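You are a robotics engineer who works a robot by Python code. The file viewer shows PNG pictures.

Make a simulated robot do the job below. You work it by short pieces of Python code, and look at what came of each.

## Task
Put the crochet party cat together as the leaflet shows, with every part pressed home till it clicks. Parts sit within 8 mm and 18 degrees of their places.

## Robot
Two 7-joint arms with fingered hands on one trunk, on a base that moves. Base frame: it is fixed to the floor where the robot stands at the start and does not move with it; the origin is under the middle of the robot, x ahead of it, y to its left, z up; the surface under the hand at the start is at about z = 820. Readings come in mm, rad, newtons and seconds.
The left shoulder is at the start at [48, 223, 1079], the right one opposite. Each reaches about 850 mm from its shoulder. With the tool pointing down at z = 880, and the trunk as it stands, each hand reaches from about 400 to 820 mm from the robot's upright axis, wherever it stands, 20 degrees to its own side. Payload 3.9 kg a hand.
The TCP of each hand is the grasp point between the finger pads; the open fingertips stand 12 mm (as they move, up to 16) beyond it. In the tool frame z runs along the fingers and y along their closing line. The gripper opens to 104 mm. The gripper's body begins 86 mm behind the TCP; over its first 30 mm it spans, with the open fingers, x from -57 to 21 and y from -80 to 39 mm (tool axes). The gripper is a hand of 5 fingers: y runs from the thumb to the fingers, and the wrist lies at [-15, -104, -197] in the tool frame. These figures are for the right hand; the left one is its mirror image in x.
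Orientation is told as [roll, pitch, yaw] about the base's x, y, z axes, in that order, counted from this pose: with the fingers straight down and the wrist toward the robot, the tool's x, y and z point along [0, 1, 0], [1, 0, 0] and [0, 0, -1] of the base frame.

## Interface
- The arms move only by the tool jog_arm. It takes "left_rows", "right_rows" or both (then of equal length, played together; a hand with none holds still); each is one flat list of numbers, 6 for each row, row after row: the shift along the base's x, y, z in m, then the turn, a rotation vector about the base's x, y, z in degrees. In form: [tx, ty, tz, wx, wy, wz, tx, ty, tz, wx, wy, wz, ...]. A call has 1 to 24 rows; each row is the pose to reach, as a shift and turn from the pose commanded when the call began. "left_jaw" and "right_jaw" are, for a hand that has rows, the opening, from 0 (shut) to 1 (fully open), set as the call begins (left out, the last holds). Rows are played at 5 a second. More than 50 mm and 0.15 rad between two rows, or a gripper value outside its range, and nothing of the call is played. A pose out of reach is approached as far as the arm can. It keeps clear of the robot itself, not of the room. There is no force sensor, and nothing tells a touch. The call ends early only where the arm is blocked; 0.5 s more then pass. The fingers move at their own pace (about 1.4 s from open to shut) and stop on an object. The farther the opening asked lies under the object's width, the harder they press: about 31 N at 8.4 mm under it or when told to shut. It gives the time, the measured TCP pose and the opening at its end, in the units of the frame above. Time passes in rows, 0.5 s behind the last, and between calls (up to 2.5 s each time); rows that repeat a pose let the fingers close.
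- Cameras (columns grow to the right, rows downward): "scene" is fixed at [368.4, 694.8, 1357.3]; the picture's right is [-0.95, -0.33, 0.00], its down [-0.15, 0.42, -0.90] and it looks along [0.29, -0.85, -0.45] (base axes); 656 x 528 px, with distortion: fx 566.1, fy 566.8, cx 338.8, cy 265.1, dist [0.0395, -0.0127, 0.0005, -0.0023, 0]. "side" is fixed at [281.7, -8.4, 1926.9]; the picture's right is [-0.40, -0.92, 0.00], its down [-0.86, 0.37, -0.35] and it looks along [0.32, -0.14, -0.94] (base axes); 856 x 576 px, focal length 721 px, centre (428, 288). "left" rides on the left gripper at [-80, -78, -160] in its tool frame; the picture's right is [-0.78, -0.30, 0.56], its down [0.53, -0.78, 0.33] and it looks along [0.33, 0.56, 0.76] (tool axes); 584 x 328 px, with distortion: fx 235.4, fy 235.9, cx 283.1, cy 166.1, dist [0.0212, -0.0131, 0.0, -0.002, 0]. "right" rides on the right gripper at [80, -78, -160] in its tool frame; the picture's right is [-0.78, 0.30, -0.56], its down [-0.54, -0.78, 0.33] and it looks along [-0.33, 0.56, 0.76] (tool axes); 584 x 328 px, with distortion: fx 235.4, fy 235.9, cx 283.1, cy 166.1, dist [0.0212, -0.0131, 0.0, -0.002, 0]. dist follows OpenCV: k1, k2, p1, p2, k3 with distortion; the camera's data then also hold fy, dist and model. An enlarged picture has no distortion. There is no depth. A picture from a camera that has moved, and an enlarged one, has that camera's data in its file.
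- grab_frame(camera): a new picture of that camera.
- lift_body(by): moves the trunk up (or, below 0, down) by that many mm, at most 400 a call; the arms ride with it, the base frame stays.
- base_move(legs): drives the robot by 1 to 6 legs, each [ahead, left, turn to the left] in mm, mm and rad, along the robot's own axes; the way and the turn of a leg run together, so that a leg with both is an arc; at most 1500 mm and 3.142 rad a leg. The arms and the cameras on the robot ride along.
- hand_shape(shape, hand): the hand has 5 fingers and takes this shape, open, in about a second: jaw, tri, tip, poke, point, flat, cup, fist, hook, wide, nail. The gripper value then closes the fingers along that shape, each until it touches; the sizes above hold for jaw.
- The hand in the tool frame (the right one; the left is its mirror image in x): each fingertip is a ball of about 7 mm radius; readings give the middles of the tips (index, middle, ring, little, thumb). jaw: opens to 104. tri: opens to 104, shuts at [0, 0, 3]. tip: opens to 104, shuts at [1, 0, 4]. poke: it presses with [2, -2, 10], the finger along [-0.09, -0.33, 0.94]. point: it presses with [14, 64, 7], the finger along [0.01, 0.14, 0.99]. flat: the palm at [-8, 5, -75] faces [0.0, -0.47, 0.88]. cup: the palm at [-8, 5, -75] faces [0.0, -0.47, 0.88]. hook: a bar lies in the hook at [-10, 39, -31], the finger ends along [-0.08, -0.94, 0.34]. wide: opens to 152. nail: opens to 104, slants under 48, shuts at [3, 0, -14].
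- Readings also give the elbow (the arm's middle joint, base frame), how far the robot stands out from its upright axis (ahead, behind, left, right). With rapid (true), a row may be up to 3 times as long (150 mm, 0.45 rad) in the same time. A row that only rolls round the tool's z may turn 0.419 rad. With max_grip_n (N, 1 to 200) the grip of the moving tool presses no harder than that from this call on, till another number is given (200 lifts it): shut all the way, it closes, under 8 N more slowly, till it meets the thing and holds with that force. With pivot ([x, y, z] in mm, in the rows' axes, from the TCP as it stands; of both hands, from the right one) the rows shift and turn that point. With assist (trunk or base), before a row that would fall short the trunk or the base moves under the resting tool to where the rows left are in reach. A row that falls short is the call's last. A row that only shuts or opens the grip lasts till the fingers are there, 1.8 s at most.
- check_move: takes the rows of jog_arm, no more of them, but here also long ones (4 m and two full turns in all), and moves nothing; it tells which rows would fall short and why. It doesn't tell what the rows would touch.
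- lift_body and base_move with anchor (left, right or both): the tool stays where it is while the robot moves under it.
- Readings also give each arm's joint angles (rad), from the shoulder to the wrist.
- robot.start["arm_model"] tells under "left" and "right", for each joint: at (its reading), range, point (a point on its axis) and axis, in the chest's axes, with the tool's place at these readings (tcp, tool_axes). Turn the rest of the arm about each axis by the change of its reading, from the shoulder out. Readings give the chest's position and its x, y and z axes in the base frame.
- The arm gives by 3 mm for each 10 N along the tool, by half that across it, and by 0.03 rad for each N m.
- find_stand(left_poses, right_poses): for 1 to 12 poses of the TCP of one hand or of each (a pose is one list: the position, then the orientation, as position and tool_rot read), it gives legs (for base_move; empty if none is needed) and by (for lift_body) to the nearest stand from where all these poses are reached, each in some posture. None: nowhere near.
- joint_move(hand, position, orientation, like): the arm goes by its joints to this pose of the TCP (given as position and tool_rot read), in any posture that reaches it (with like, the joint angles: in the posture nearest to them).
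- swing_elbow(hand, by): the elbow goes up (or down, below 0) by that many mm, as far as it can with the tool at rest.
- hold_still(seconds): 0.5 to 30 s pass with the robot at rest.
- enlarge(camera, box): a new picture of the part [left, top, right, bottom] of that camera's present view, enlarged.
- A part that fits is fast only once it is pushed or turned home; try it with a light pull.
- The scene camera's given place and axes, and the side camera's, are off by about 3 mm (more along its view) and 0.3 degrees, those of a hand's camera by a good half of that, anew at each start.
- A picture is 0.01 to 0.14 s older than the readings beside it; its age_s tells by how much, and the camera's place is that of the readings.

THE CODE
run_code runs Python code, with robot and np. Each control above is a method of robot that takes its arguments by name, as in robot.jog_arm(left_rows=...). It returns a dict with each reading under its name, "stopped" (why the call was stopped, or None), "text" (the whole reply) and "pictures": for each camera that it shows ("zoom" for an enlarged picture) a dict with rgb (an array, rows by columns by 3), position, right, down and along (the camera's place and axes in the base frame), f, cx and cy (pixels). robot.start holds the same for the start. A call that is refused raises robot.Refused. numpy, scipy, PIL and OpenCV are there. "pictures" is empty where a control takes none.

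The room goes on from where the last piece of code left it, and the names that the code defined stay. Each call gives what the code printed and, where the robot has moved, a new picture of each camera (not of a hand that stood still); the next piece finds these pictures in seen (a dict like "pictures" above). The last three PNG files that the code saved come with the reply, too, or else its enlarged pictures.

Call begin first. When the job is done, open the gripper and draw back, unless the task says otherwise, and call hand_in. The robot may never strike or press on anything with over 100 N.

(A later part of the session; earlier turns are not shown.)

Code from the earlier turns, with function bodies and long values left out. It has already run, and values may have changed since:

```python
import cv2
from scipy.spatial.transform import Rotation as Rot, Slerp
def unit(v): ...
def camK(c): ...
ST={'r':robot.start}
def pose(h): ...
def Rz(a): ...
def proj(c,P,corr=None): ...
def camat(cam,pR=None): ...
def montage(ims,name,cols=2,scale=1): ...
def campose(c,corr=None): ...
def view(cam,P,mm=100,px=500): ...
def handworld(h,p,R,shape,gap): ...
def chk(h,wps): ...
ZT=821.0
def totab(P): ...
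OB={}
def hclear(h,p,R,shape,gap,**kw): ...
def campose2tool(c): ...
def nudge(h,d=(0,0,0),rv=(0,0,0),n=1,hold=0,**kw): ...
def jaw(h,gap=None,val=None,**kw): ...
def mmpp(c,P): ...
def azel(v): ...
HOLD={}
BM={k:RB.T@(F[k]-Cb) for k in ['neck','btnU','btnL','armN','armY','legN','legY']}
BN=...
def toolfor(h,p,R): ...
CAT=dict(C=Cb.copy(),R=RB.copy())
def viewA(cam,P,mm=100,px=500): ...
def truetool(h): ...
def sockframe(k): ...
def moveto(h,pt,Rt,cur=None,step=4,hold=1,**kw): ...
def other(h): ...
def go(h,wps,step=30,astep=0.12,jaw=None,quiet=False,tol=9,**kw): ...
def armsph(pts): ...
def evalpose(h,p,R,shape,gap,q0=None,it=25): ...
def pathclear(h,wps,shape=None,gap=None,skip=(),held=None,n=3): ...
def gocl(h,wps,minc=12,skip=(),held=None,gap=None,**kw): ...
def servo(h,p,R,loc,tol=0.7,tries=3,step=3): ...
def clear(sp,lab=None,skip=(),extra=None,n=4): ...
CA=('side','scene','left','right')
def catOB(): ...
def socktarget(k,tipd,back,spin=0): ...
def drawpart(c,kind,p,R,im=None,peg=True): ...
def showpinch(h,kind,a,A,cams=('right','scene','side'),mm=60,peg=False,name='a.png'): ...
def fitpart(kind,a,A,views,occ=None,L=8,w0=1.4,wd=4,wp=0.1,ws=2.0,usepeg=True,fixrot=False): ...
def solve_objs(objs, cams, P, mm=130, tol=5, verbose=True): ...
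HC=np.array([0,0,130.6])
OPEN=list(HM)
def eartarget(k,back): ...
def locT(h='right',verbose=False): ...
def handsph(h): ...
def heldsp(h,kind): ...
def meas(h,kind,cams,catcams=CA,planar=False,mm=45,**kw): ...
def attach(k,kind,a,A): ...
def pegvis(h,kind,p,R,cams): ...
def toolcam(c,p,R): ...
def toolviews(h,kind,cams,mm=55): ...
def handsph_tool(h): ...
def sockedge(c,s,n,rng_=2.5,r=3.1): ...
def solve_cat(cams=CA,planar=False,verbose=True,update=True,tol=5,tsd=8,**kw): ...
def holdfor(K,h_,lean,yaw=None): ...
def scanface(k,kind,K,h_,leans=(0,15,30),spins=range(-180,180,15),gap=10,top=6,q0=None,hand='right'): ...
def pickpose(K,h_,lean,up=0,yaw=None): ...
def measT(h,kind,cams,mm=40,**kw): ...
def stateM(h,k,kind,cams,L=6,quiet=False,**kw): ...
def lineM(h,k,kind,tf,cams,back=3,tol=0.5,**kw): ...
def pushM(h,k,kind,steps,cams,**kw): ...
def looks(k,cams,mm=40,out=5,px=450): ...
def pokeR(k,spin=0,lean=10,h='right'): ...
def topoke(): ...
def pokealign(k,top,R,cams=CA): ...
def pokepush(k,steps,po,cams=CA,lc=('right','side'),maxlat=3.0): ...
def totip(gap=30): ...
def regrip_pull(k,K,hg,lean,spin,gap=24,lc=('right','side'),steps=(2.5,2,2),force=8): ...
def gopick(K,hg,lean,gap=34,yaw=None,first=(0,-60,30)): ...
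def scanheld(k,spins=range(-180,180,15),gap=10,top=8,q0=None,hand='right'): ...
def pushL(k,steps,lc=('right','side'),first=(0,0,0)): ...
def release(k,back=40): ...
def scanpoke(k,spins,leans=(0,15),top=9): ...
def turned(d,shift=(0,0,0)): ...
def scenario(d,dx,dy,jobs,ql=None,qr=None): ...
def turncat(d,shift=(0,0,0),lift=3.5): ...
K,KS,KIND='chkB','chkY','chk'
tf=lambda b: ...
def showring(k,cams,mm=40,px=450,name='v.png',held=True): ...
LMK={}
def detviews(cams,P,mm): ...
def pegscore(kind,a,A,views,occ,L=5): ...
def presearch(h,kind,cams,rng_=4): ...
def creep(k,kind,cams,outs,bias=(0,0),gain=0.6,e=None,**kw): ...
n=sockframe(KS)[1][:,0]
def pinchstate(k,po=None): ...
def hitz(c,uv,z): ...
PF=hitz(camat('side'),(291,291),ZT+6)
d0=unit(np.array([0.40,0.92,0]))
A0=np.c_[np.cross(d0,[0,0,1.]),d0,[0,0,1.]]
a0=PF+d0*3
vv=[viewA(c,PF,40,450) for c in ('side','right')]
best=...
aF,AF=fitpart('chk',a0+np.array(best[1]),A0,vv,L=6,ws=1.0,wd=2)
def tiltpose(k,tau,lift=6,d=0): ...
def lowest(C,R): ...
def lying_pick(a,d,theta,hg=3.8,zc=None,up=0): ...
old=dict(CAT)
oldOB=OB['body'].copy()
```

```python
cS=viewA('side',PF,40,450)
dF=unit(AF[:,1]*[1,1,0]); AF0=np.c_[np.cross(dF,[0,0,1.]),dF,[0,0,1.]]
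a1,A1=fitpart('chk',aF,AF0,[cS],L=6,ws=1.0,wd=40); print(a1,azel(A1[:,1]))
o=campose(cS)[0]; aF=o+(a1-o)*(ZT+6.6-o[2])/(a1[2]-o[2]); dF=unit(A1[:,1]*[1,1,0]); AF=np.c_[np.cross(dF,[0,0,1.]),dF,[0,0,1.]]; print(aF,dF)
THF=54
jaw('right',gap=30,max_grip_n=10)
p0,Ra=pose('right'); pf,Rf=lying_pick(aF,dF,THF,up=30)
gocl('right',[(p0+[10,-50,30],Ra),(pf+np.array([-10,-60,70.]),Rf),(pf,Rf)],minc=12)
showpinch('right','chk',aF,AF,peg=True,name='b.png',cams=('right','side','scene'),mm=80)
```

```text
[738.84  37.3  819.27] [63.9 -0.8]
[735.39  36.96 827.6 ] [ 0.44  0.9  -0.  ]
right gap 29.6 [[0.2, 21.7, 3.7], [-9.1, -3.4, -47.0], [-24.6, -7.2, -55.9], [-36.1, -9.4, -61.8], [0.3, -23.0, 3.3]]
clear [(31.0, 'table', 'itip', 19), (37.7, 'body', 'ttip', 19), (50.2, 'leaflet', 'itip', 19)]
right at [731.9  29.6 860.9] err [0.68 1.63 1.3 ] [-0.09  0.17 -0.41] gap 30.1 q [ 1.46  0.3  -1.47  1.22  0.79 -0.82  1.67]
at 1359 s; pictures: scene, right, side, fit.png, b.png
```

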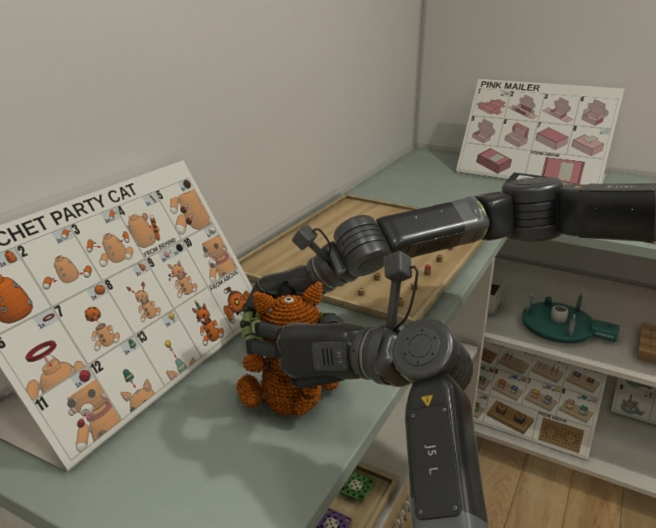

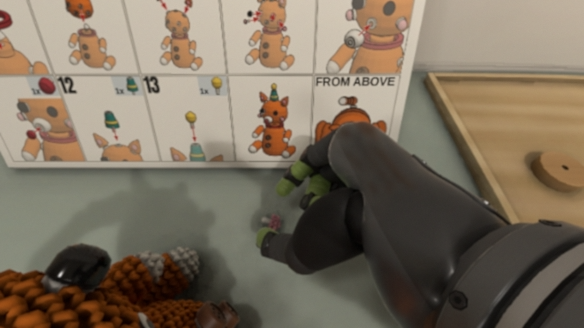

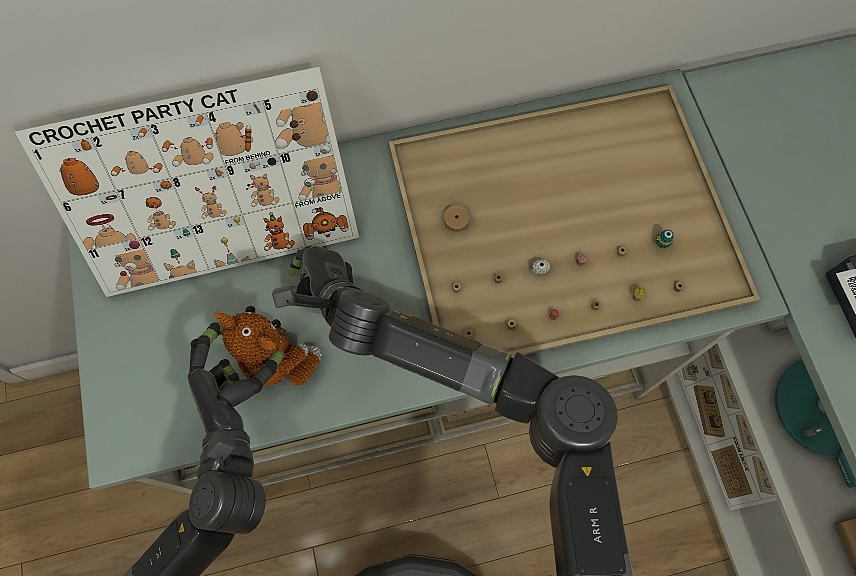

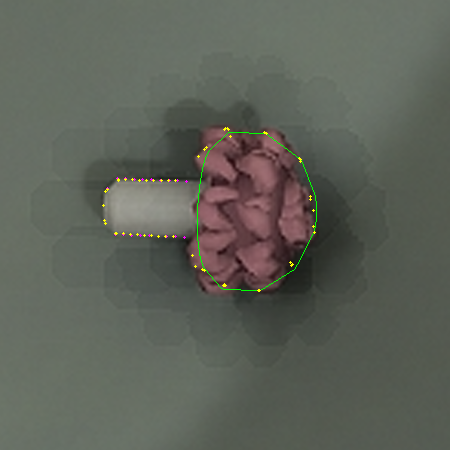

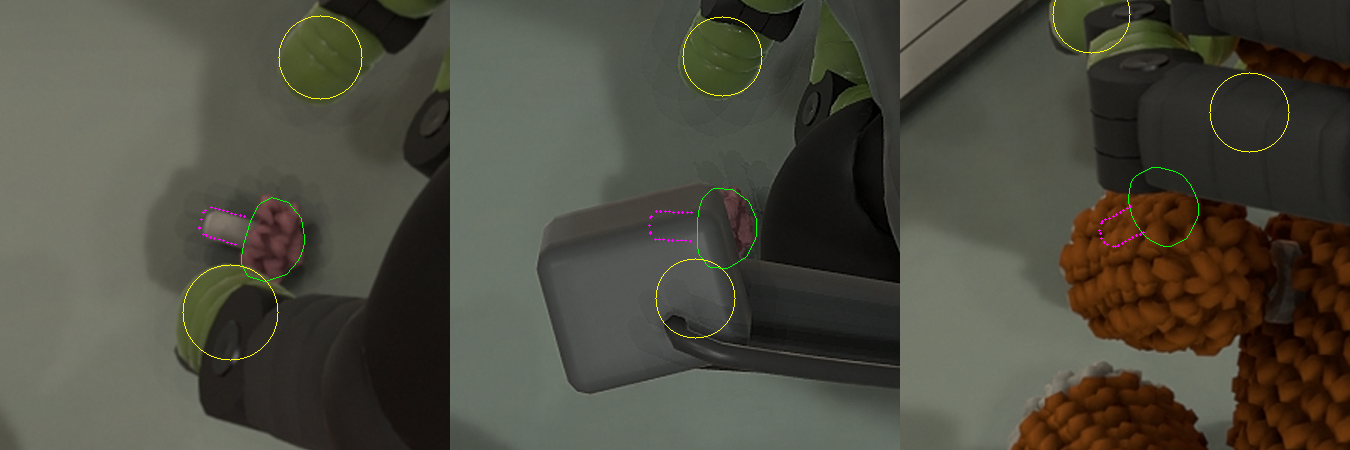

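```python
def locF(h='right'):
    c=view(h,aF,40,450); occ=handsph(h); m=mmpp(c,aF); a2,A2=fitpart('chk',aF,AF,[c],occ=occ,L=6,ws=1.0,wd=100,wp=0.3)
    d=proj(c,a2)-proj(c,aF); o,Rc=campose(c); sh=-Rc[:,:2]@d*m; p,R=campose2tool(c); p1,_=pose(h)
    ray_=unit(aF-o); p2=p+sh; p2=p2+ray_*((p1-p2)@ray_)*0.5
    print('locF shift',sh); return p2,R
servo('right',*lying_pick(aF,dF,THF,up=10),locF)
P,Q=servo('right',*lying_pick(aF,dF,THF,up=0.3),locF,tol=0.8,tries=2)
showpinch('right','chk',aF,AF,peg=True,name='b.png',cams=('right','side','scene'),mm=80); print(ST['r']['right_fingertips'],pose('right')[0])
```

```text
locF shift [0.57 0.59 0.35]
locF shift [-0.17 -0.11 -0.11]
locF shift [-0.83  0.64 -0.66]
locF shift [-1.19  0.19 -0.86]
servo right err(tool) [ 0.12 -0.71 -1.47]
locF shift [-1.19  0.22 -0.86]
locF shift [ 0.36 -0.53  0.31]
servo right err(tool) [ 0.23 -0.29  0.01]
[[0.2, 21.7, 3.7], [-9.5, -3.0, -46.6], [-24.6, -7.2, -55.9], [-36.1, -9.4, -61.8], [0.3, -23.0, 3.3]] [733.1  31.9 832.3]
at 1363 s; pictures: scene, right, side, fit.png, b.png
```

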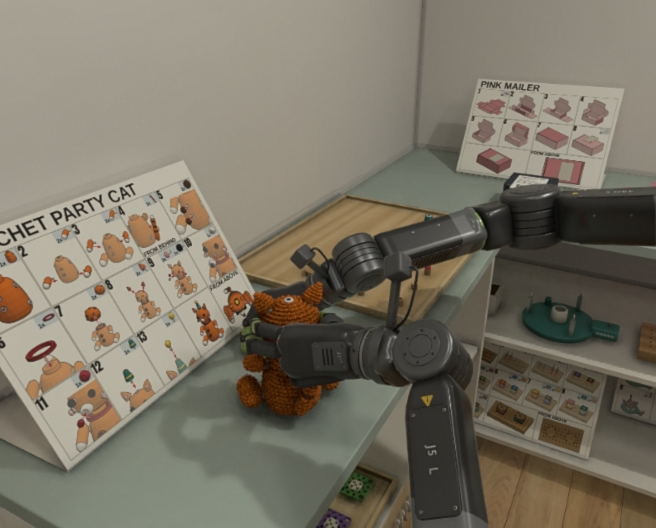

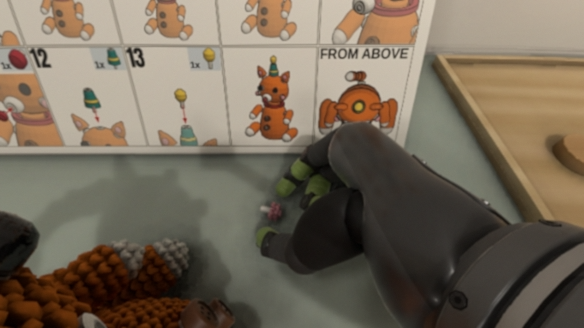

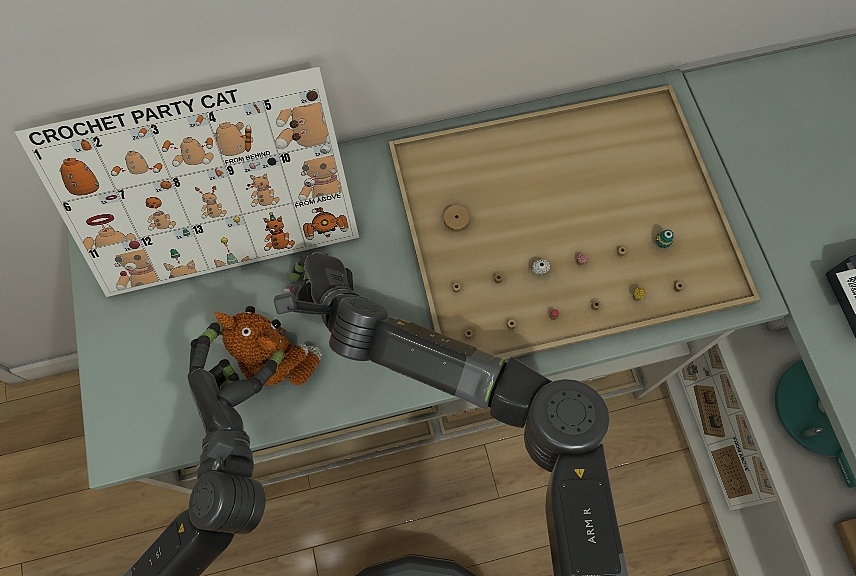

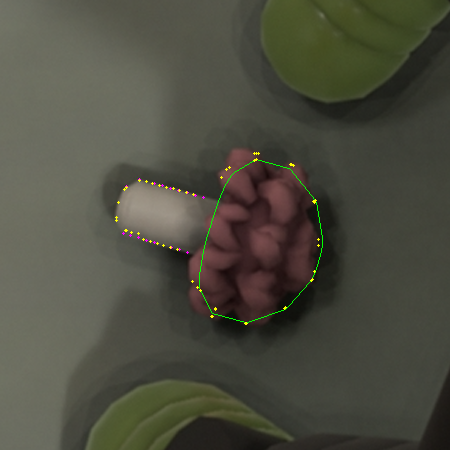

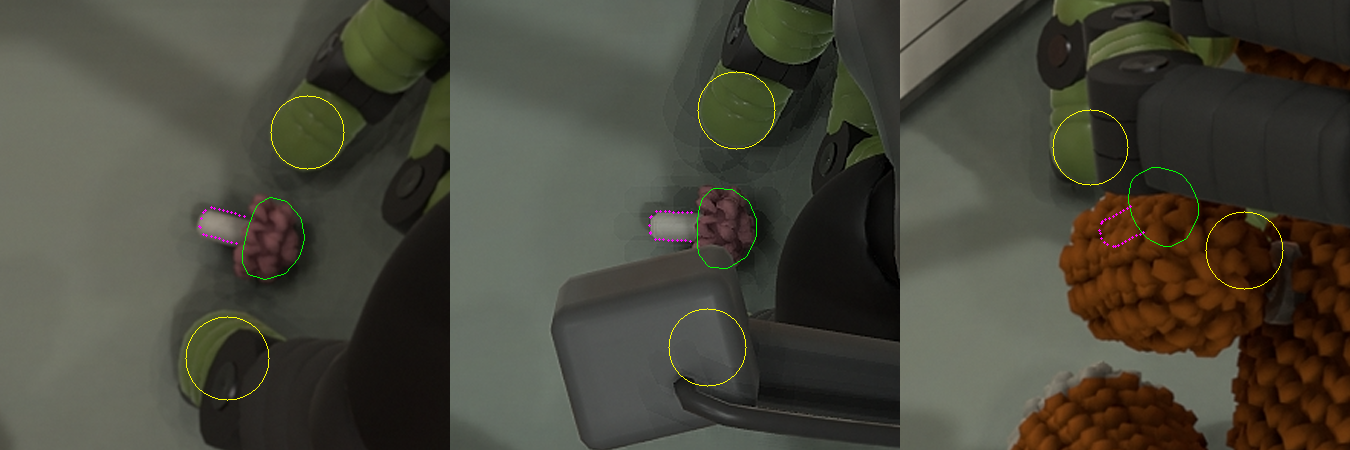

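```python
nudge('right',(0,0,-0.7),n=1,hold=1)
jaw('right',gap=19,max_grip_n=5); jaw('right',gap=8,max_grip_n=4); jaw('right',val=0,max_grip_n=8)
p,R=truetool('right'); Ah=np.c_[np.cross(dF,R[:,1]),dF,unit(R[:,1]-(R[:,1]@dF)*dF)]; Ah[:,0]=np.cross(Ah[:,1],Ah[:,2]); HOLD['right']=(R.T@(aF-p),R.T@Ah); print(HOLD['right'][0],HOLD['right'][1][:,1])
nudge('right',(0,0,5),n=3); nudge('right',(0,0,12),n=3,hold=1)
p,R=truetool('right'); showpinch('right','chk',p+R@HOLD['right'][0],R@HOLD['right'][1],peg=True,name='b.png',cams=('right','side','scene'),mm=60); print(ST['r']['right_finger_gap'],ST['r']['right_fingertips'])
```

```text
right gap 20.5 [[1.5, 13.5, 2.9], [-8.4, -3.9, -49.7], [-25.8, -6.3, -58.3], [-36.5, -7.7, -64.4], [-0.1, -12.7, 2.0]]
right gap 13.2 [[1.9, 12.7, 3.9], [-8.2, -3.6, -50.8], [-24.9, -6.8, -58.9], [-36.4, -8.6, -64.5], [-0.1, -12.7, 2.0]]
right gap 13.2 [[0.9, 10.3, 2.8], [-7.7, -3.3, -56.4], [-25.4, -4.8, -64.7], [-36.0, -5.8, -70.2], [-0.1, -12.1, 1.9]]
[ 2.11 -0.03  7.07] [ 0.81 -0.    0.58]
13.2 [[0.9, 10.3, 2.8], [-8.4, -2.0, -58.5], [-25.6, -5.3, -65.2], [-36.6, -6.3, -70.1], [-0.1, -12.1, 1.9]]
at 1369 s; pictures: scene, right, side, b.png
```

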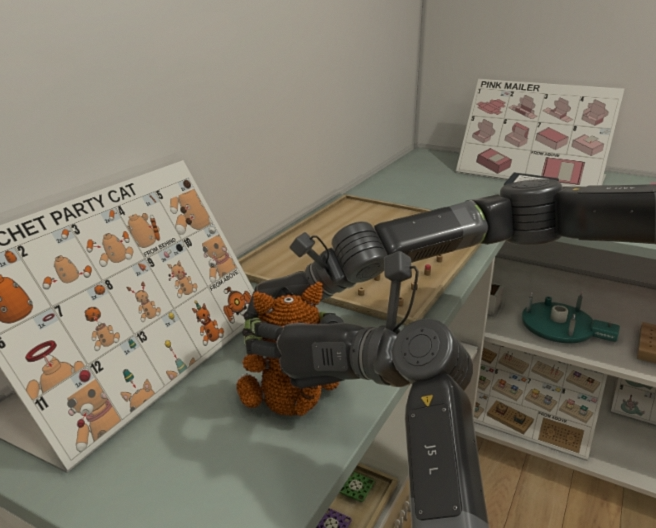

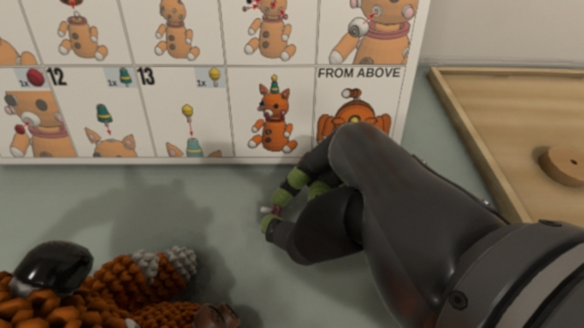

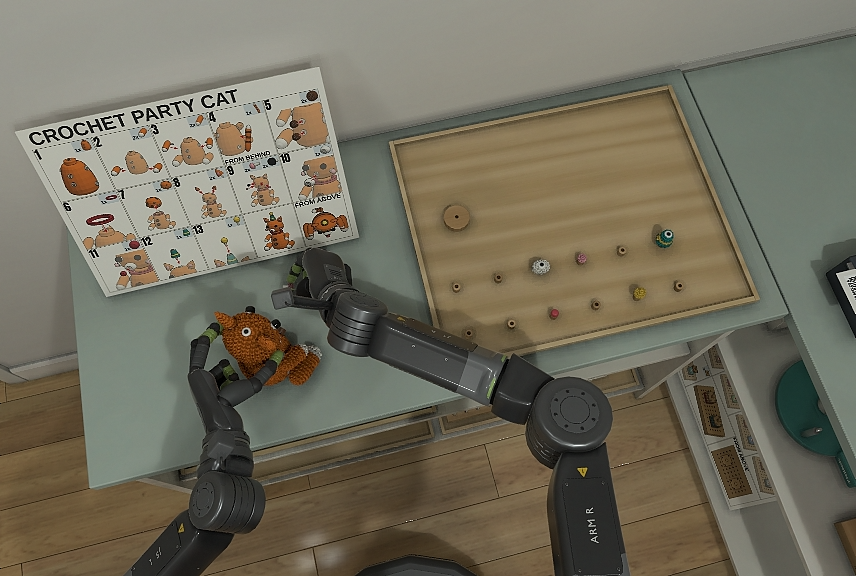

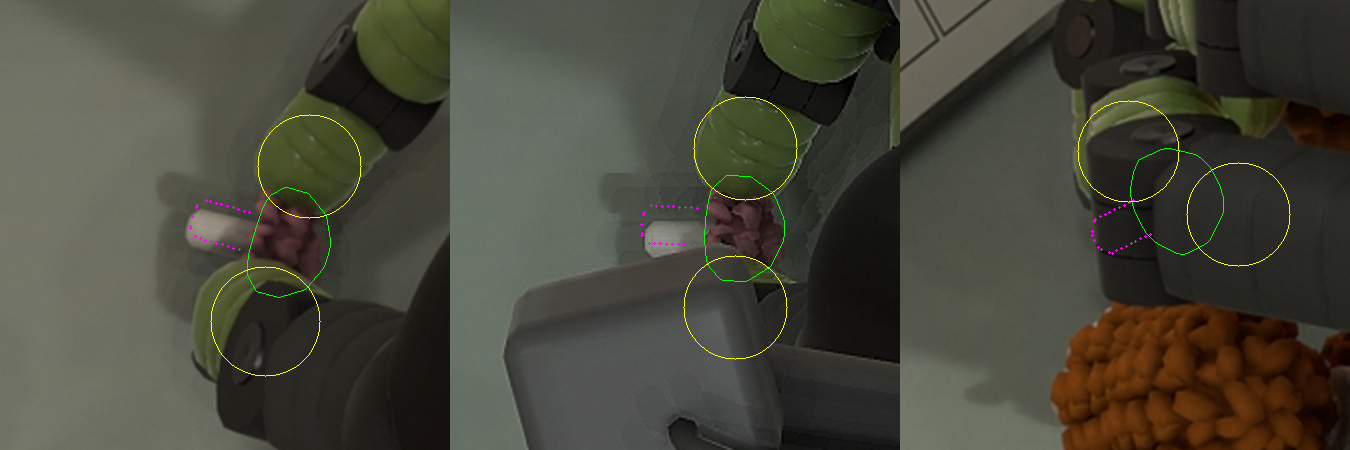

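```python
p0,Ra=pose('right'); HOLD['right']=(HOLD['right'][0]+np.array([0,-1.2,0]),HOLD['right'][1])
gocl('right',[(p0+[0,-30,25],Ra),(np.array([660,-70,960.]),Rot.from_rotvec(Ra[:,1]*np.radians(15)).as_matrix()@Ra)],held=heldsp('right','chk'),minc=8)
solve_cat(CA); CM=('right','side','scene')
presearch('right','chk',CM); a,A=meas('right','chk',CM,L=6,mm=40,ws=0.5,wd=4); a,A=meas('right','chk',CM,L=6,mm=40,ws=0.5,wd=4)
def scantilt(k,ds,tau,spins,lift=5):
    old=dict(CAT); catOB(); oldOB=OB['body'].copy(); t,Q=HOLD['right']
    for d in ds:
        CAT.update(old); OB['body']=oldOB; C,R,pl,Rl=tiltpose(k,tau,lift,d); low=lowest(C,R); q,e,m,pts=evalpose('left',pl,Rl,'tri',74,q0=ST['r']['left_joint angles'])
        print('d',d,'tau',tau,'left',round(e,2),round(m,2),q.round(1),hclear('left',pl,Rl,'tri',74,skip=('body',),n=1),clear(armsph(pts),skip=('body',),n=1),'low',low[0])
        b=oldOB; OB['body']=np.c_[((b[:,:3]-CAT['C'])@CAT['R'])@R.T+C,b[:,3]]; CAT.update(C=C,R=R); lsp=handworld('left',pl,Rl,'tri',74)[0]
        for sp in spins:
            a,A=socktarget(k,9.3,-6,sp); Rt=A@Q.T; pt=a-Rt@t; q,e,m,pts=evalpose('right',pt,Rt,'tip',10)
            s,l=handworld('right',pt,Rt,'tip',22); far=np.linalg.norm(s[:,:3]-a,axis=1)>27; co=(np.linalg.norm(s[:,None,:3]-lsp[None,:,:3],axis=2)-s[:,None,3]-lsp[None,:,3]).min()
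            print('   ',sp,round(e,1),round(m,2),q.round(1),round(co,1),clear(s[far],[x for x,f in zip(l,far) if f],n=2),clear(armsph(pts),n=1))
    CAT.update(old); OB['body']=oldOB
scantilt('chkY',(-15,-25,-35),18,(-70,-55,-40))
```

```text
clear [(31.5, 'table', 'held', 0), (53.8, 'body', 'cam', 0), (54.2, 'leaflet', 'itip', 0)]
right at [658.7 -67.6 958. ] err [ 1.3 -2.4  2. ] [ 0.25 -0.25 -0.34] gap 13.2 q [ 1.46  0.78 -1.35  1.7   0.89 -0.73  1.74]
obj 0 [637.28 107.24 821.49] yaw -51.6 tilt [-0.27 -0.72] moved [0.54 1.01 0.19] {'side': ['hat', 'eyeYc', 'eyeNc'], 'scene': ['hat'], 'left': ['hat'], 'right': ['hat', 'eyeYc', 'eyeNc', 'chkY']}
rms 0.04
presearch [0.1 1.2] 0.097 [0. 0. 0.]
tip(tool) [ 9.24 -0.75 13.41] moved [ 0.05  0.04 -0.11] turn [ 2.47  1.38 -3.42] origin [ 1.58 -0.05  8.17] dir [ 0.82 -0.08  0.56]
tip(tool) [ 9.2  -0.83 13.29] moved [-0.03 -0.07 -0.12] turn [ 0.52 -0.28 -0.8 ] origin [1.59 0.03 8.02] dir [ 0.82 -0.09  0.57]
d -15 tau 18 left 0.01 0.51 [ 0.6  0.4 -0.5  2.   0.3 -0.9  2. ] [(83.6, 'table', 'curl')] [(128.8, 'table', '')] low 3.0
    -70 7.3 0.07 [ 1.7 -0.2 -1.8  0.1  2.4 -1.9  1.3] 13.1 [(6.0, 'body', 'ttip'), (110.4, 'table', 'i')] [(155.5, 'body', '')]
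    -55 0.0 0.39 [ 1.8  0.1 -1.6  0.7  2.1 -1.6  1.5] 9.0 [(10.8, 'body', 'ttip'), (117.7, 'table', 'itip')] [(162.8, 'body', '')]
    -40 0.0 0.45 [ 1.7  0.2 -1.4  1.   1.7 -1.6  1.6] 5.1 [(11.7, 'body', 'ttip'), (123.9, 'table', 'itip')] [(156.2, 'body', '')]
d -25 tau 18 left 0.01 0.6 [ 0.7  0.6 -0.6  1.9  0.6 -0.7  2. ] [(83.6, 'table', 'curl')] [(124.0, 'table', '')] low 3.0
    -70 0.0 0.38 [ 1.7  0.1 -1.6  0.7  2.3 -1.6  1.7] 13.1 [(6.0, 'body', 'ttip'), (110.4, 'table', 'i')] [(161.8, 'body', '')]
    -55 0.0 0.41 [ 1.7  0.2 -1.4  0.9  1.9 -1.6  1.8] 9.0 [(10.8, 'body', 'ttip'), (117.7, 'table', 'itip')] [(162.8, 'body', '')]
    -40 0.0 0.48 [ 1.7  0.2 -1.4  1.1  1.7 -1.5  1.9] 5.1 [(11.7, 'body', 'ttip'), (123.9, 'table', 'itip')] [(156.2, 'body', '')]
d -35 tau 18 left 0.0 0.72 [ 1.   0.8 -0.9  1.8  1.1 -0.4  1.8] [(83.6, 'table', 'curl')] [(123.3, 'table', '')] low 3.0
    -70 0.0 0.44 [ 1.6  0.3 -1.3  1.   1.9 -1.6  2.1] 13.1 [(6.0, 'body', 'ttip'), (110.4, 'table', 'i')] [(161.8, 'body', '')]
    -55 0.0 0.49 [ 1.6  0.3 -1.3  1.1  1.8 -1.5  2.1] 9.0 [(10.8, 'body', 'ttip'), (117.7, 'table', 'itip')] [(162.8, 'body', '')]
    -40 0.0 0.5 [ 1.7  0.3 -1.4  1.3  1.6 -1.5  2.2] 5.1 [(11.7, 'body', 'ttip'), (123.9, 'table', 'itip')] [(156.2, 'body', '')]
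at 1371 s; pictures: scene, right, side, fit.png
```

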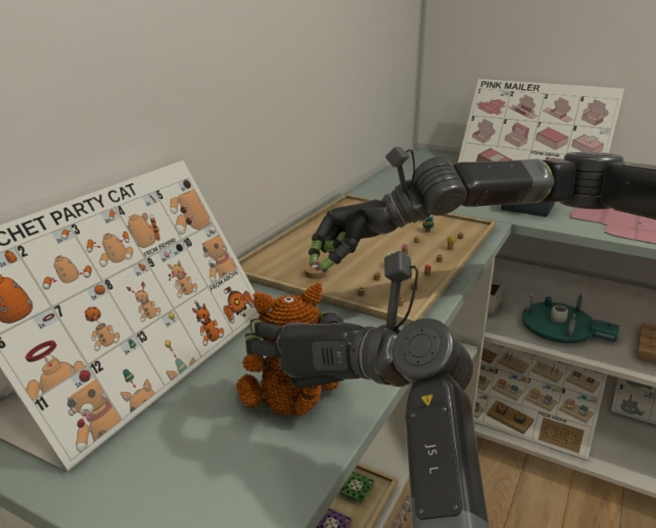

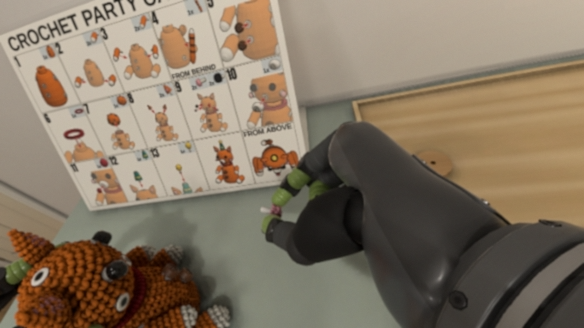

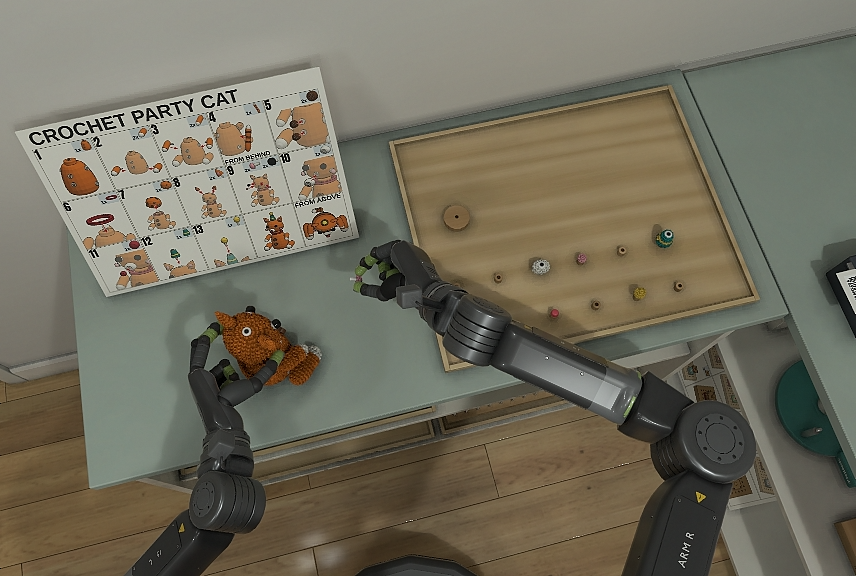

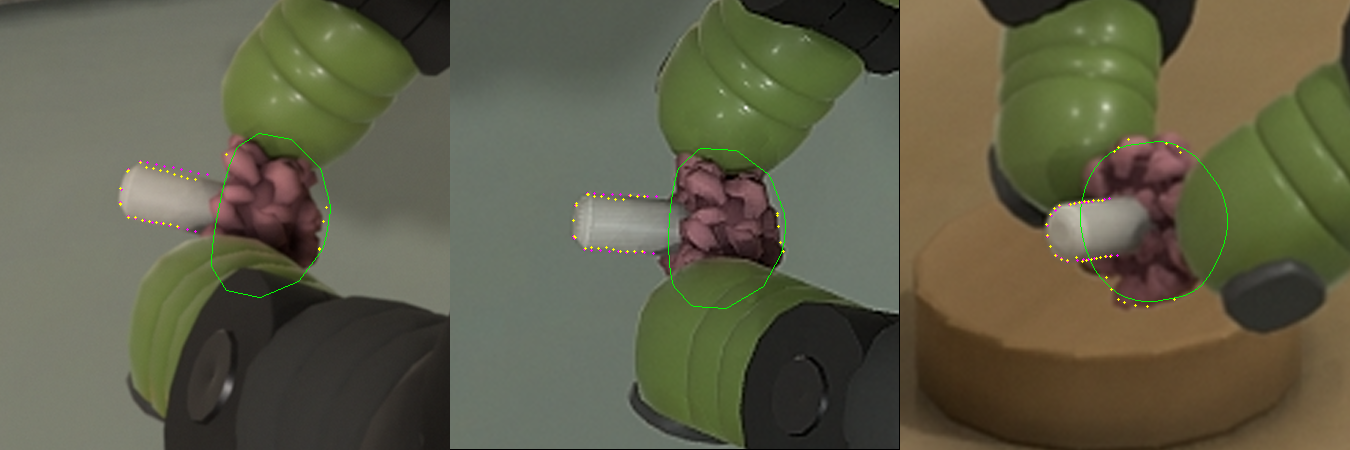

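```python
NOMR=[None]
def solve_cat(cams=CA,planar=False,verbose=True,update=True,tol=5,tsd=8,**kw):
    old=dict(CAT); hc=CAT['C']+CAT['R']@HC
    if NOMR[0] is not None:
        R=NOMR[0]; R=Rz(np.degrees(Rot.from_matrix(CAT['R']@R.T).as_rotvec()[2]))@R; CAT.update(C=hc-R@HC,R=R); tsd=15; planar=False
    elif tsd: R=Rz(azel(CAT['R'][:,0])[0]); CAT.update(C=hc-R@HC,R=R)
    solve_objs([(CAT,{k:BM[k] for k in OPEN},BN,*(('table',150) if planar else (4,np.array([tsd or 25,tsd or 25,100]))))],cams,CAT['C']+CAT['R']@(HC+[5,0,10]),kw.get('mm',115),tol=tol,verbose=verbose)
    out=CAT['C'],CAT['R']
    if not update: CAT.update(old)
    return out
def catmove(R1,hc1,up=7):
    # carries the cat (held by the left hand) to orientation R1 and head centre hc1 by way of a raised path
    pl,Rl=pose('left'); hc=CAT['C']+CAT['R']@HC; rv=Rot.from_matrix(R1@CAT['R'].T).as_rotvec(); n=max(2,int(np.degrees(np.linalg.norm(rv))/4)); ztop=max(ZT+HC[2]+up,hc[2],hc1[2]); wps=[]
    for t in np.linspace(0,1,n+1):
        Q=Rot.from_rotvec(rv*t).as_matrix(); h_=hc+(hc1-hc)*t; h_[2]=ztop; wps.append((h_+Q@(pl-hc),Q@Rl))
    fin=(hc1+Q@(pl-hc),Q@Rl); print(pathclear('left',wps,skip=('body',)),chk('left',wps+[fin])); assert chk('left',wps+[fin]).startswith('every row')
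    nudge('left',(0,0,ztop-hc[2]),n=3); go('left',wps[1:],step=8,astep=0.04); p1=pose('left')[0]; nudge('left',fin[0]-p1,n=3,hold=2)
    CAT.update(C=hc1-R1@HC,R=R1)
UPR=(CAT['C'].copy(),Rz(azel(CAT['R'][:,0])[0]),pose('left'))
C1,R1,_,_=tiltpose('chkY',20,5,-25)
catmove(R1,C1+R1@HC); NOMR[0]=R1.copy(); solve_cat(CA,tol=6); solve_cat(CA); print(azel(CAT['R']@BN['chkY']),np.degrees(Rot.from_matrix(CAT['R']@R1.T).as_rotvec()))
```

```text
[(83.5, 'table', 'curl', 7), (131.5, 'other', 'ttip', 0), (170.0, 'leaflet', 'mtip', 7)] every row is in reach
left at [634.4 111.3 959. ] err [ 0.28 -0.81  0.33] [ 0.21 -0.14 -0.39] gap 71.9 q [ 0.8   0.76 -0.77  1.94  0.55 -0.57  2.22]
obj 0 [614.97  69.56 834.06] yaw -72.7 tilt [ 9.14 14.64] moved [ 4.01 -1.15  0.22] {'side': [], 'scene': ['hat'], 'left': ['hat'], 'right': ['eyeYc', 'eyeNc']}
rms 0.03
obj 0 [613.54  73.11 833.12] yaw -72.8 tilt [ 9.63 13.34] moved [ 1.73  6.21 -2.26] {'side': ['eyeNc'], 'scene': ['hat'], 'left': ['hat'], 'right': ['eyeYc', 'eyeNc']}
rms 0.1
[-124.     8.2] [ 2.54 -1.04  2.54]
at 1378 s; pictures: scene, left, side, 5158_zoom.png, 5159_zoom.png, 5160_zoom.png
```

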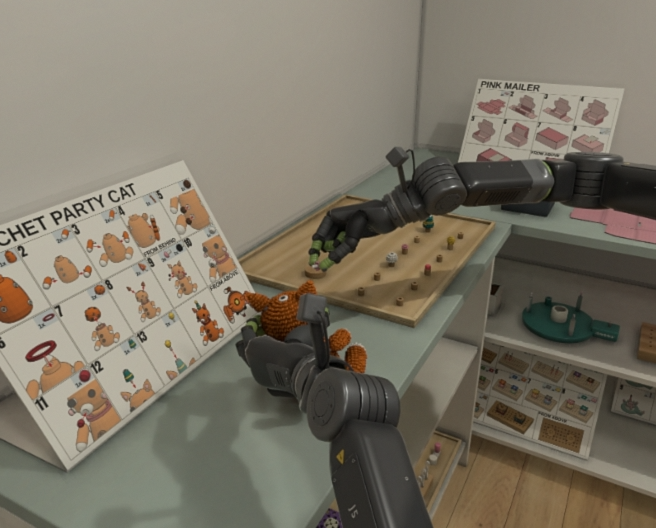

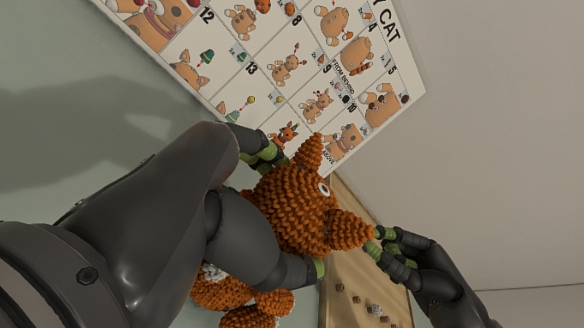

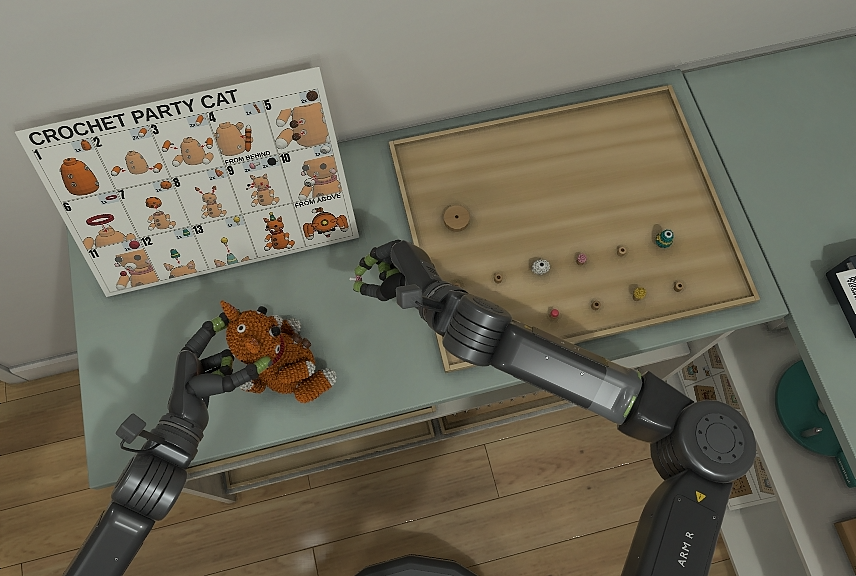

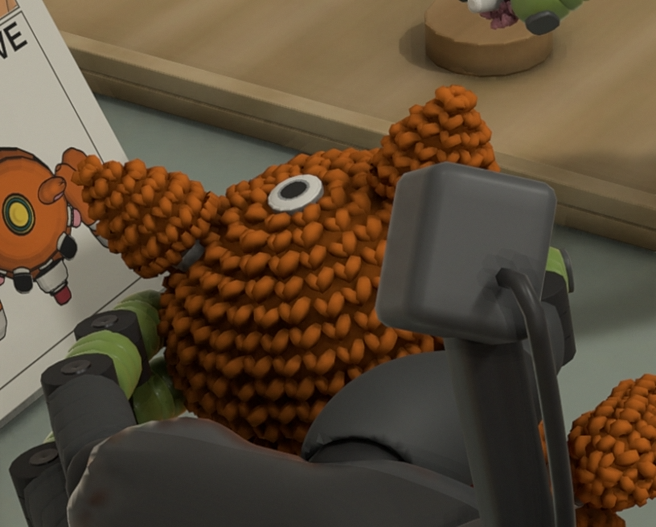

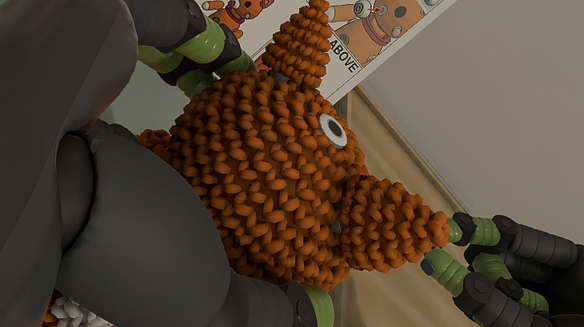

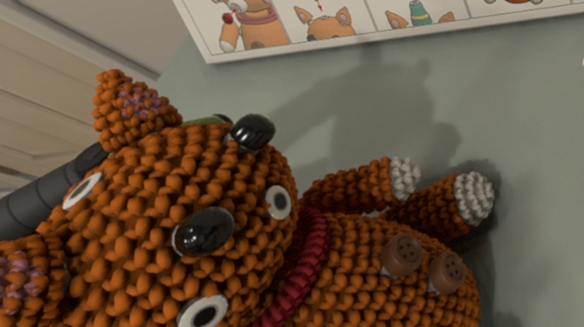

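```python
_catOB0=catOB
def catOB():
    old=dict(CAT); CAT.update(C=np.array([600.,100,ZT]),R=np.eye(3)); _catOB0(); b=OB['body'].copy(); b[:,:3]-=CAT['C']; CAT.update(old)
    OB['body']=np.c_[b[:,:3]@CAT['R'].T+CAT['C'],b[:,3]]
def showcat(mm=125,px=500,cams=CA):
    P=CAT['C']+CAT['R']@(HC+[5,0,10]); ims=[]
    for cam in cams:
        c=viewA(cam,P,mm,px); im=np.ascontiguousarray(c['rgb']).copy(); o,_=campose(c)
        for k in ('earY','earN'): im=drawpart(c,'ear',*eartarget(k,-9.2),im=im,peg=False)
        for k in ('eyeY','eyeN'): im=drawpart(c,'eye',*socktarget(k,9.3,-9.2),im=im,peg=False)
        for k in OPEN:
            s,Qs=sockframe(k)
            if k not in LMK and (o-s)@Qs[:,0]>0: cv2.circle(im,tuple(int(round(x)) for x in proj(c,s)),3,(0,255,255),-1)
        ims.append(im)
    montage(ims,'v.png',2)
def relock(n=3,tol=8):
    for i in range(n):
        solve_objs([(CAT,{k:BM[k] for k in OPEN},BN,15,np.array([80,80,100]))],CA,CAT['C']+CAT['R']@(HC+[5,0,10]),115,tol=tol,verbose=True)
    NOMR[0]=CAT['R'].copy()
relock(); print(azel(CAT['R']@BN['chkY']),np.degrees(Rot.from_matrix(CAT['R']@R1.T).as_rotvec())); catOB(); print(lowest(CAT['C'],CAT['R'])); showcat()
```

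```text
obj 0 [603.6   77.97 832.88] yaw -75.4 tilt [13.37 11.04] moved [-9.94  4.86 -0.24] {'side': ['hat', 'eyeYc', 'chkY'], 'scene': ['hat'], 'left': ['hat'], 'right': ['muz', 'eyeYc']}
rms 0.03
obj 0 [605.22  77.42 832.52] yaw -75.8 tilt [12.81 11.22] moved [ 1.62 -0.55 -0.37] {'side': ['hat', 'eyeYc', 'eyeNc', 'chkY'], 'scene': ['hat'], 'left': ['hat'], 'right': ['muz', 'eyeYc', 'eyeNc']}
rms 0.05
obj 0 [605.34  77.47 832.47] yaw -75.8 tilt [12.77 11.2 ] moved [ 0.12  0.05 -0.05] {'side': ['hat', 'eyeYc', 'eyeNc', 'chkY'], 'scene': ['hat'], 'left': ['hat'], 'right': ['muz', 'eyeYc', 'eyeNc']}
rms 0.06
[-126.9    8.4] [ 4.11  1.38 -0.85]
(np.float64(2.2), array([38., 58., 17.]), np.float64(15.5))
at 1378 s; pictures: v.png
```

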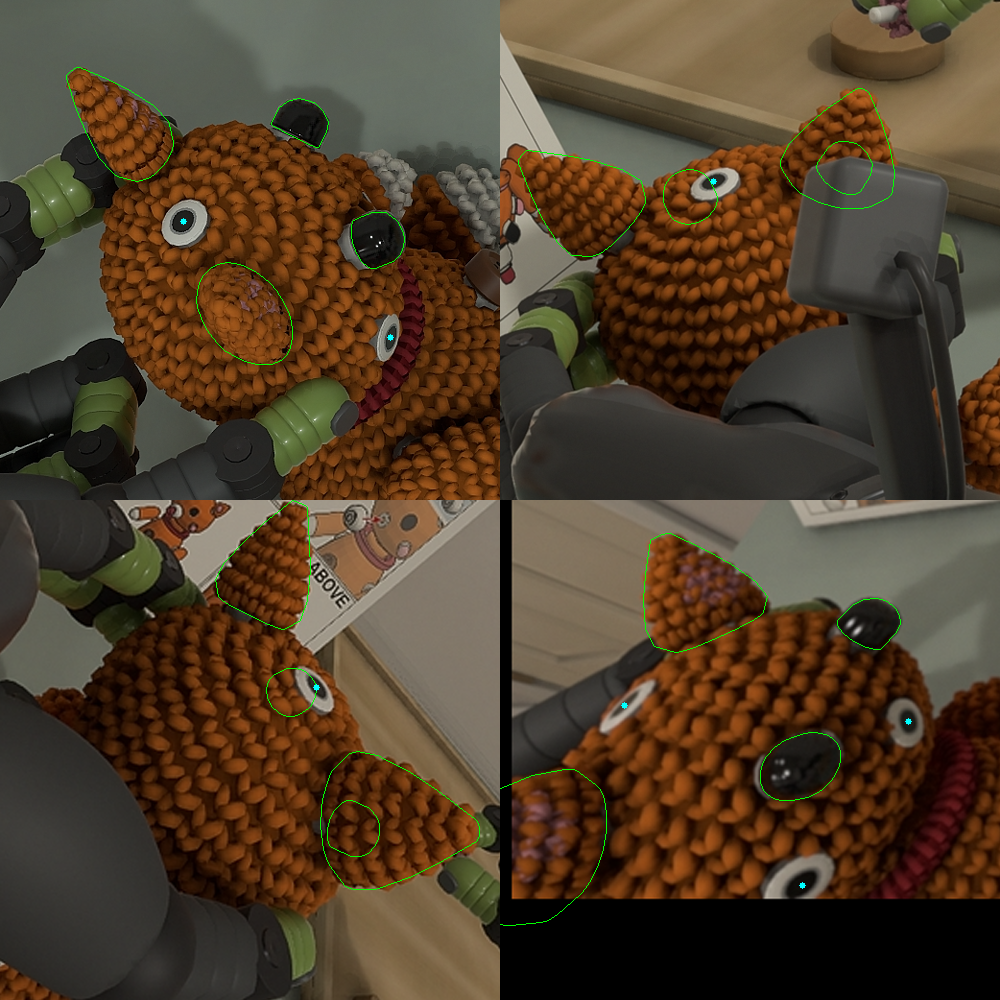

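```python
SPIN=-50
t,Q=HOLD['right']; d0=unit(np.array([0.82,-0.03,0.57])); Q=Rot.from_rotvec(np.cross(Q[:,1],d0)).as_matrix()@Q; HOLD['right']=(np.array([9.2,-0.8,13.3])-d0*9.3,Q)
scanheld(KS,(-65,-50,-35))
tf=lambda b:socktarget(KS,9.3,b,SPIN)
gocl('right',[toolfor('right',*tf(70))],held=heldsp('right',KIND))
solve_cat(CA)
gocl('right',[toolfor('right',*tf(22))],held=heldsp('right',KIND))
CM=('right','side','left')
stateM('right',KS,KIND,CA,w0=2.0,ws=0.2,wd=6); solve_cat(CA)
```

```text
chkY -65 0.39 (3.5, 'body', 'ttip') other(open) 10.3 (160.6, 'body') [ 1.6  0.2 -1.4  0.8  2.1 -1.6  1.7] [-0.32  0.91 -0.26] {'side': -1.0, 'right': 4.6}
chkY -50 0.46 (7.7, 'body', 'ttip') other(open) 6.6 (161.9, 'body') [ 1.6  0.2 -1.3  1.   1.8 -1.6  1.8] [-0.28  0.84 -0.46] {'side': -2.2, 'right': 4.6}
chkY -35 0.53 (8.0, 'body', 'ttip') other(open) 3.1 (154.1, 'body') [ 1.7  0.3 -1.4  1.2  1.6 -1.5  1.9] [-0.19  0.75 -0.63] {'side': -1.6, 'right': 4.6}
clear [(54.9, 'body', 'itip', 9), (74.8, 'other', 'held', 9), (112.2, 'rim', 'curl', 0)]
right at [558.2   4.8 975.9] err [ 0.35  0.84 -0.27] [ 0.35  0.07 -0.13] gap 11.6 q [ 1.65  0.49 -1.31  1.32  1.87 -1.57  1.87]
obj 0 [606.14  78.9  831.1 ] yaw -76.0 tilt [12.25 10.66] moved [ 0.8   1.43 -1.37] {'side': ['hat', 'eyeYc', 'eyeNc', 'chkY'], 'scene': ['hat'], 'left': ['hat'], 'right': ['hat', 'muz', 'eyeYc', 'eyeNc', 'chkY']}
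rms 0.05
clear [(23.5, 'body', 'held', 2), (31.1, 'other', 'held', 2), (122.5, 'table', 'itip', 2)]
right at [585.2  42.7 967.1] err [ 1.32  1.07 -0.36] [0.16 0.11 0.22] gap 11.6 q [ 1.64  0.36 -1.32  1.18  1.83 -1.53  1.85]
chkY out/side/up [23.37 -0.97 -0.75] ang [-1.1   0.74] | in hand: origin [ 1.68 -0.15  8.7 ] dir [ 0.81 -0.06  0.58] gap 11.6 | head [633.89 103.34 956.54]
obj 0 [606.12  79.44 831.2 ] yaw -75.9 tilt [12.19 10.48] moved [ 1.33  1.64 -0.61] {'side': ['hat', 'eyeYc', 'eyeNc', 'chkY'], 'scene': ['hat'], 'left': ['hat'], 'right': ['hat', 'muz', 'eyeYc', 'eyeNc', 'chkY']}
rms 0.05
at 1382 s; pictures: scene, right, side, fit.png
```

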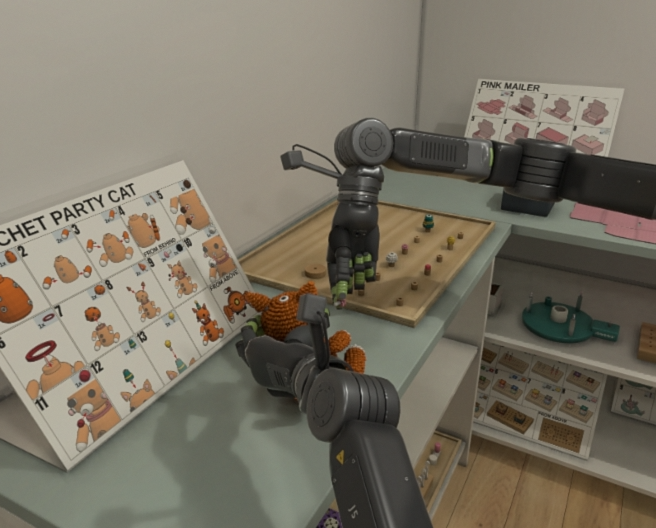

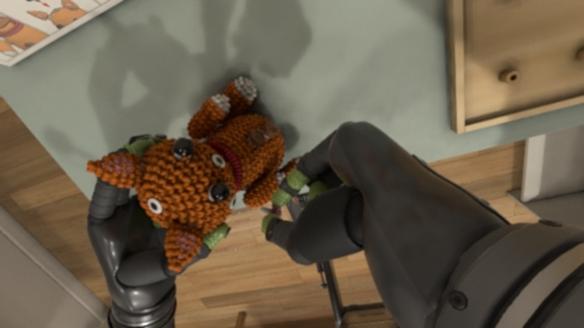

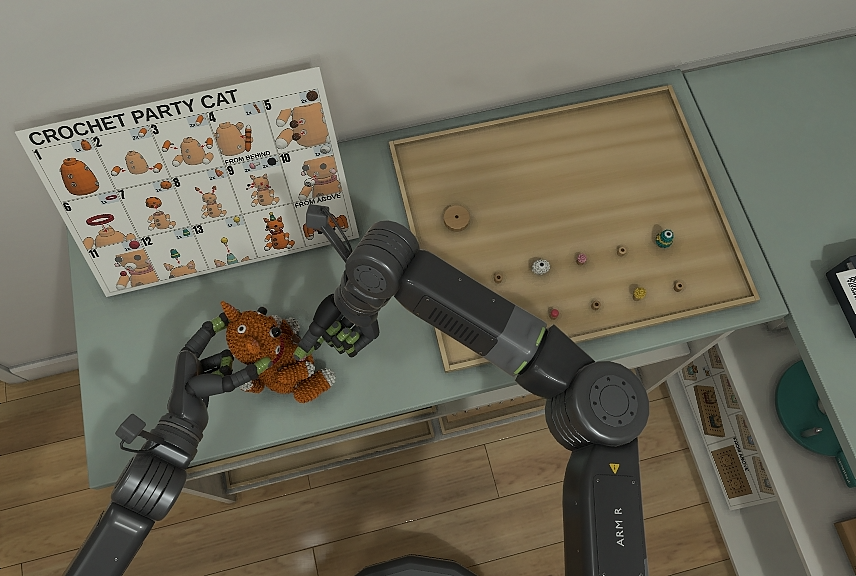

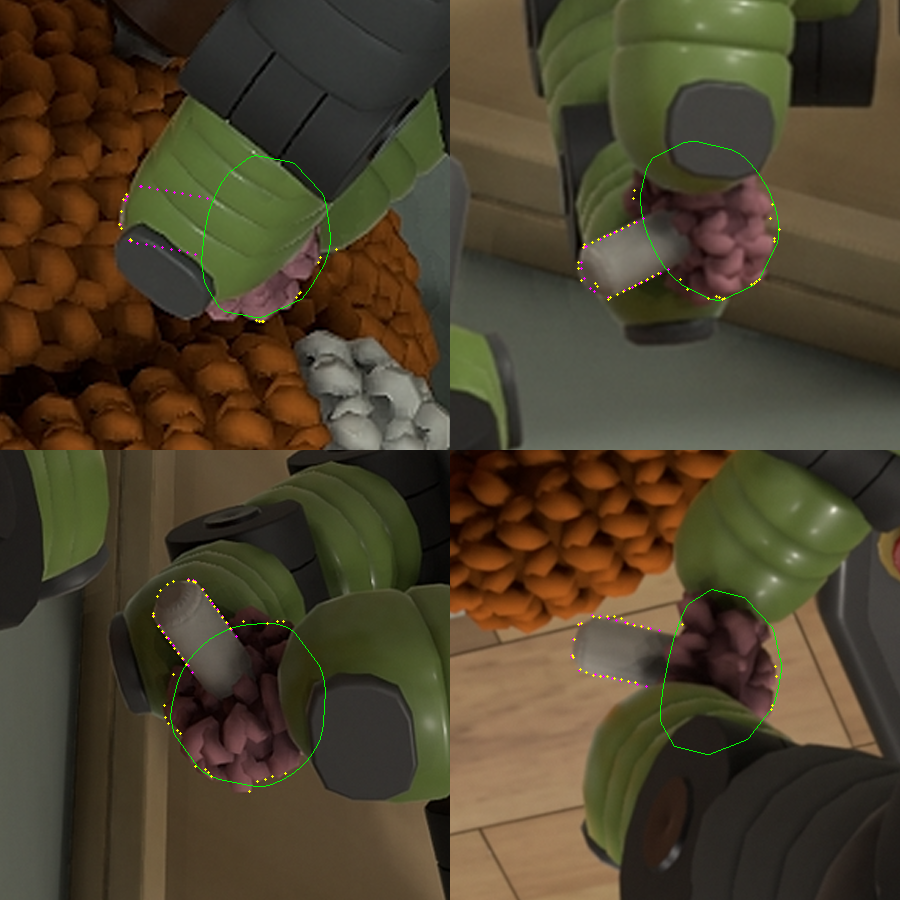

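```python
CM=('right','left')
NOMR[0]=CAT['R'].copy()
moveto('right',*toolfor('right',*tf(9)),step=4,hold=2)
e=creep(KS,KIND,CM,[5,2.5],wd=12,ws=0.2)
solve_cat(CA); showring(KS,('right','side','left'))
```

```text
chkY out/side/up [8.67 0.54 0.74] ang [-0.49  0.45] | in hand: origin [ 1.7  -0.18  8.4 ] dir [ 0.81 -0.06  0.59] gap 11.6 | head [634.53 103.9  956.27]
chkY out/side/up [ 6.32 -0.81  0.6 ] ang [-0.82  0.05] | in hand: origin [ 1.29 -0.15  8.54] dir [ 0.8  -0.06  0.59] gap 11.4 | head [634.67 103.99 956.2 ]
chkY out/side/up [ 5.47 -0.95 -1.28] ang [-0.59 -0.69] | in hand: origin [1.01 0.07 9.36] dir [ 0.8  -0.05  0.6 ] gap 11.4 | head [634.5  103.86 956.25]
chkY out/side/up [6.02 0.96 0.8 ] ang [-1.13 -0.37] | in hand: origin [ 1.34 -0.2   8.46] dir [ 0.8  -0.06  0.59] gap 11.4 | head [634.55 103.98 956.17]
chkY out/side/up [ 1.66  0.35 -2.09] ang [-1.56 -0.5 ] | in hand: origin [0.82 0.4  9.77] dir [ 0.8  -0.06  0.6 ] gap 11.4 | head [634.57 103.95 956.45]
chkY out/side/up [ 1.96 -1.8  -2.11] ang [-2.37  0.57] | in hand: origin [0.74 0.48 9.86] dir [ 0.79 -0.06  0.61] gap 11.4 | head [634.15 103.55 956.47]
chkY out/side/up [ 2.45 -0.77 -0.26] ang [-2.43 -0.06] | in hand: origin [ 0.74  0.59 10.12] dir [ 0.78 -0.06  0.62] gap 11.4 | head [634.94 104.08 956.31]
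obj 0 [605.66  78.78 831.58] yaw -75.6 tilt [12.81 11.06] moved [-1.48 -1.42  0.63] {'side': ['hat', 'eyeYc', 'eyeNc'], 'scene': ['hat'], 'left': ['hat'], 'right': ['hat', 'muz', 'eyeYc', 'eyeNc']}
rms 0.05
at 1388 s; pictures: scene, right, side, fit.png, v.png
```

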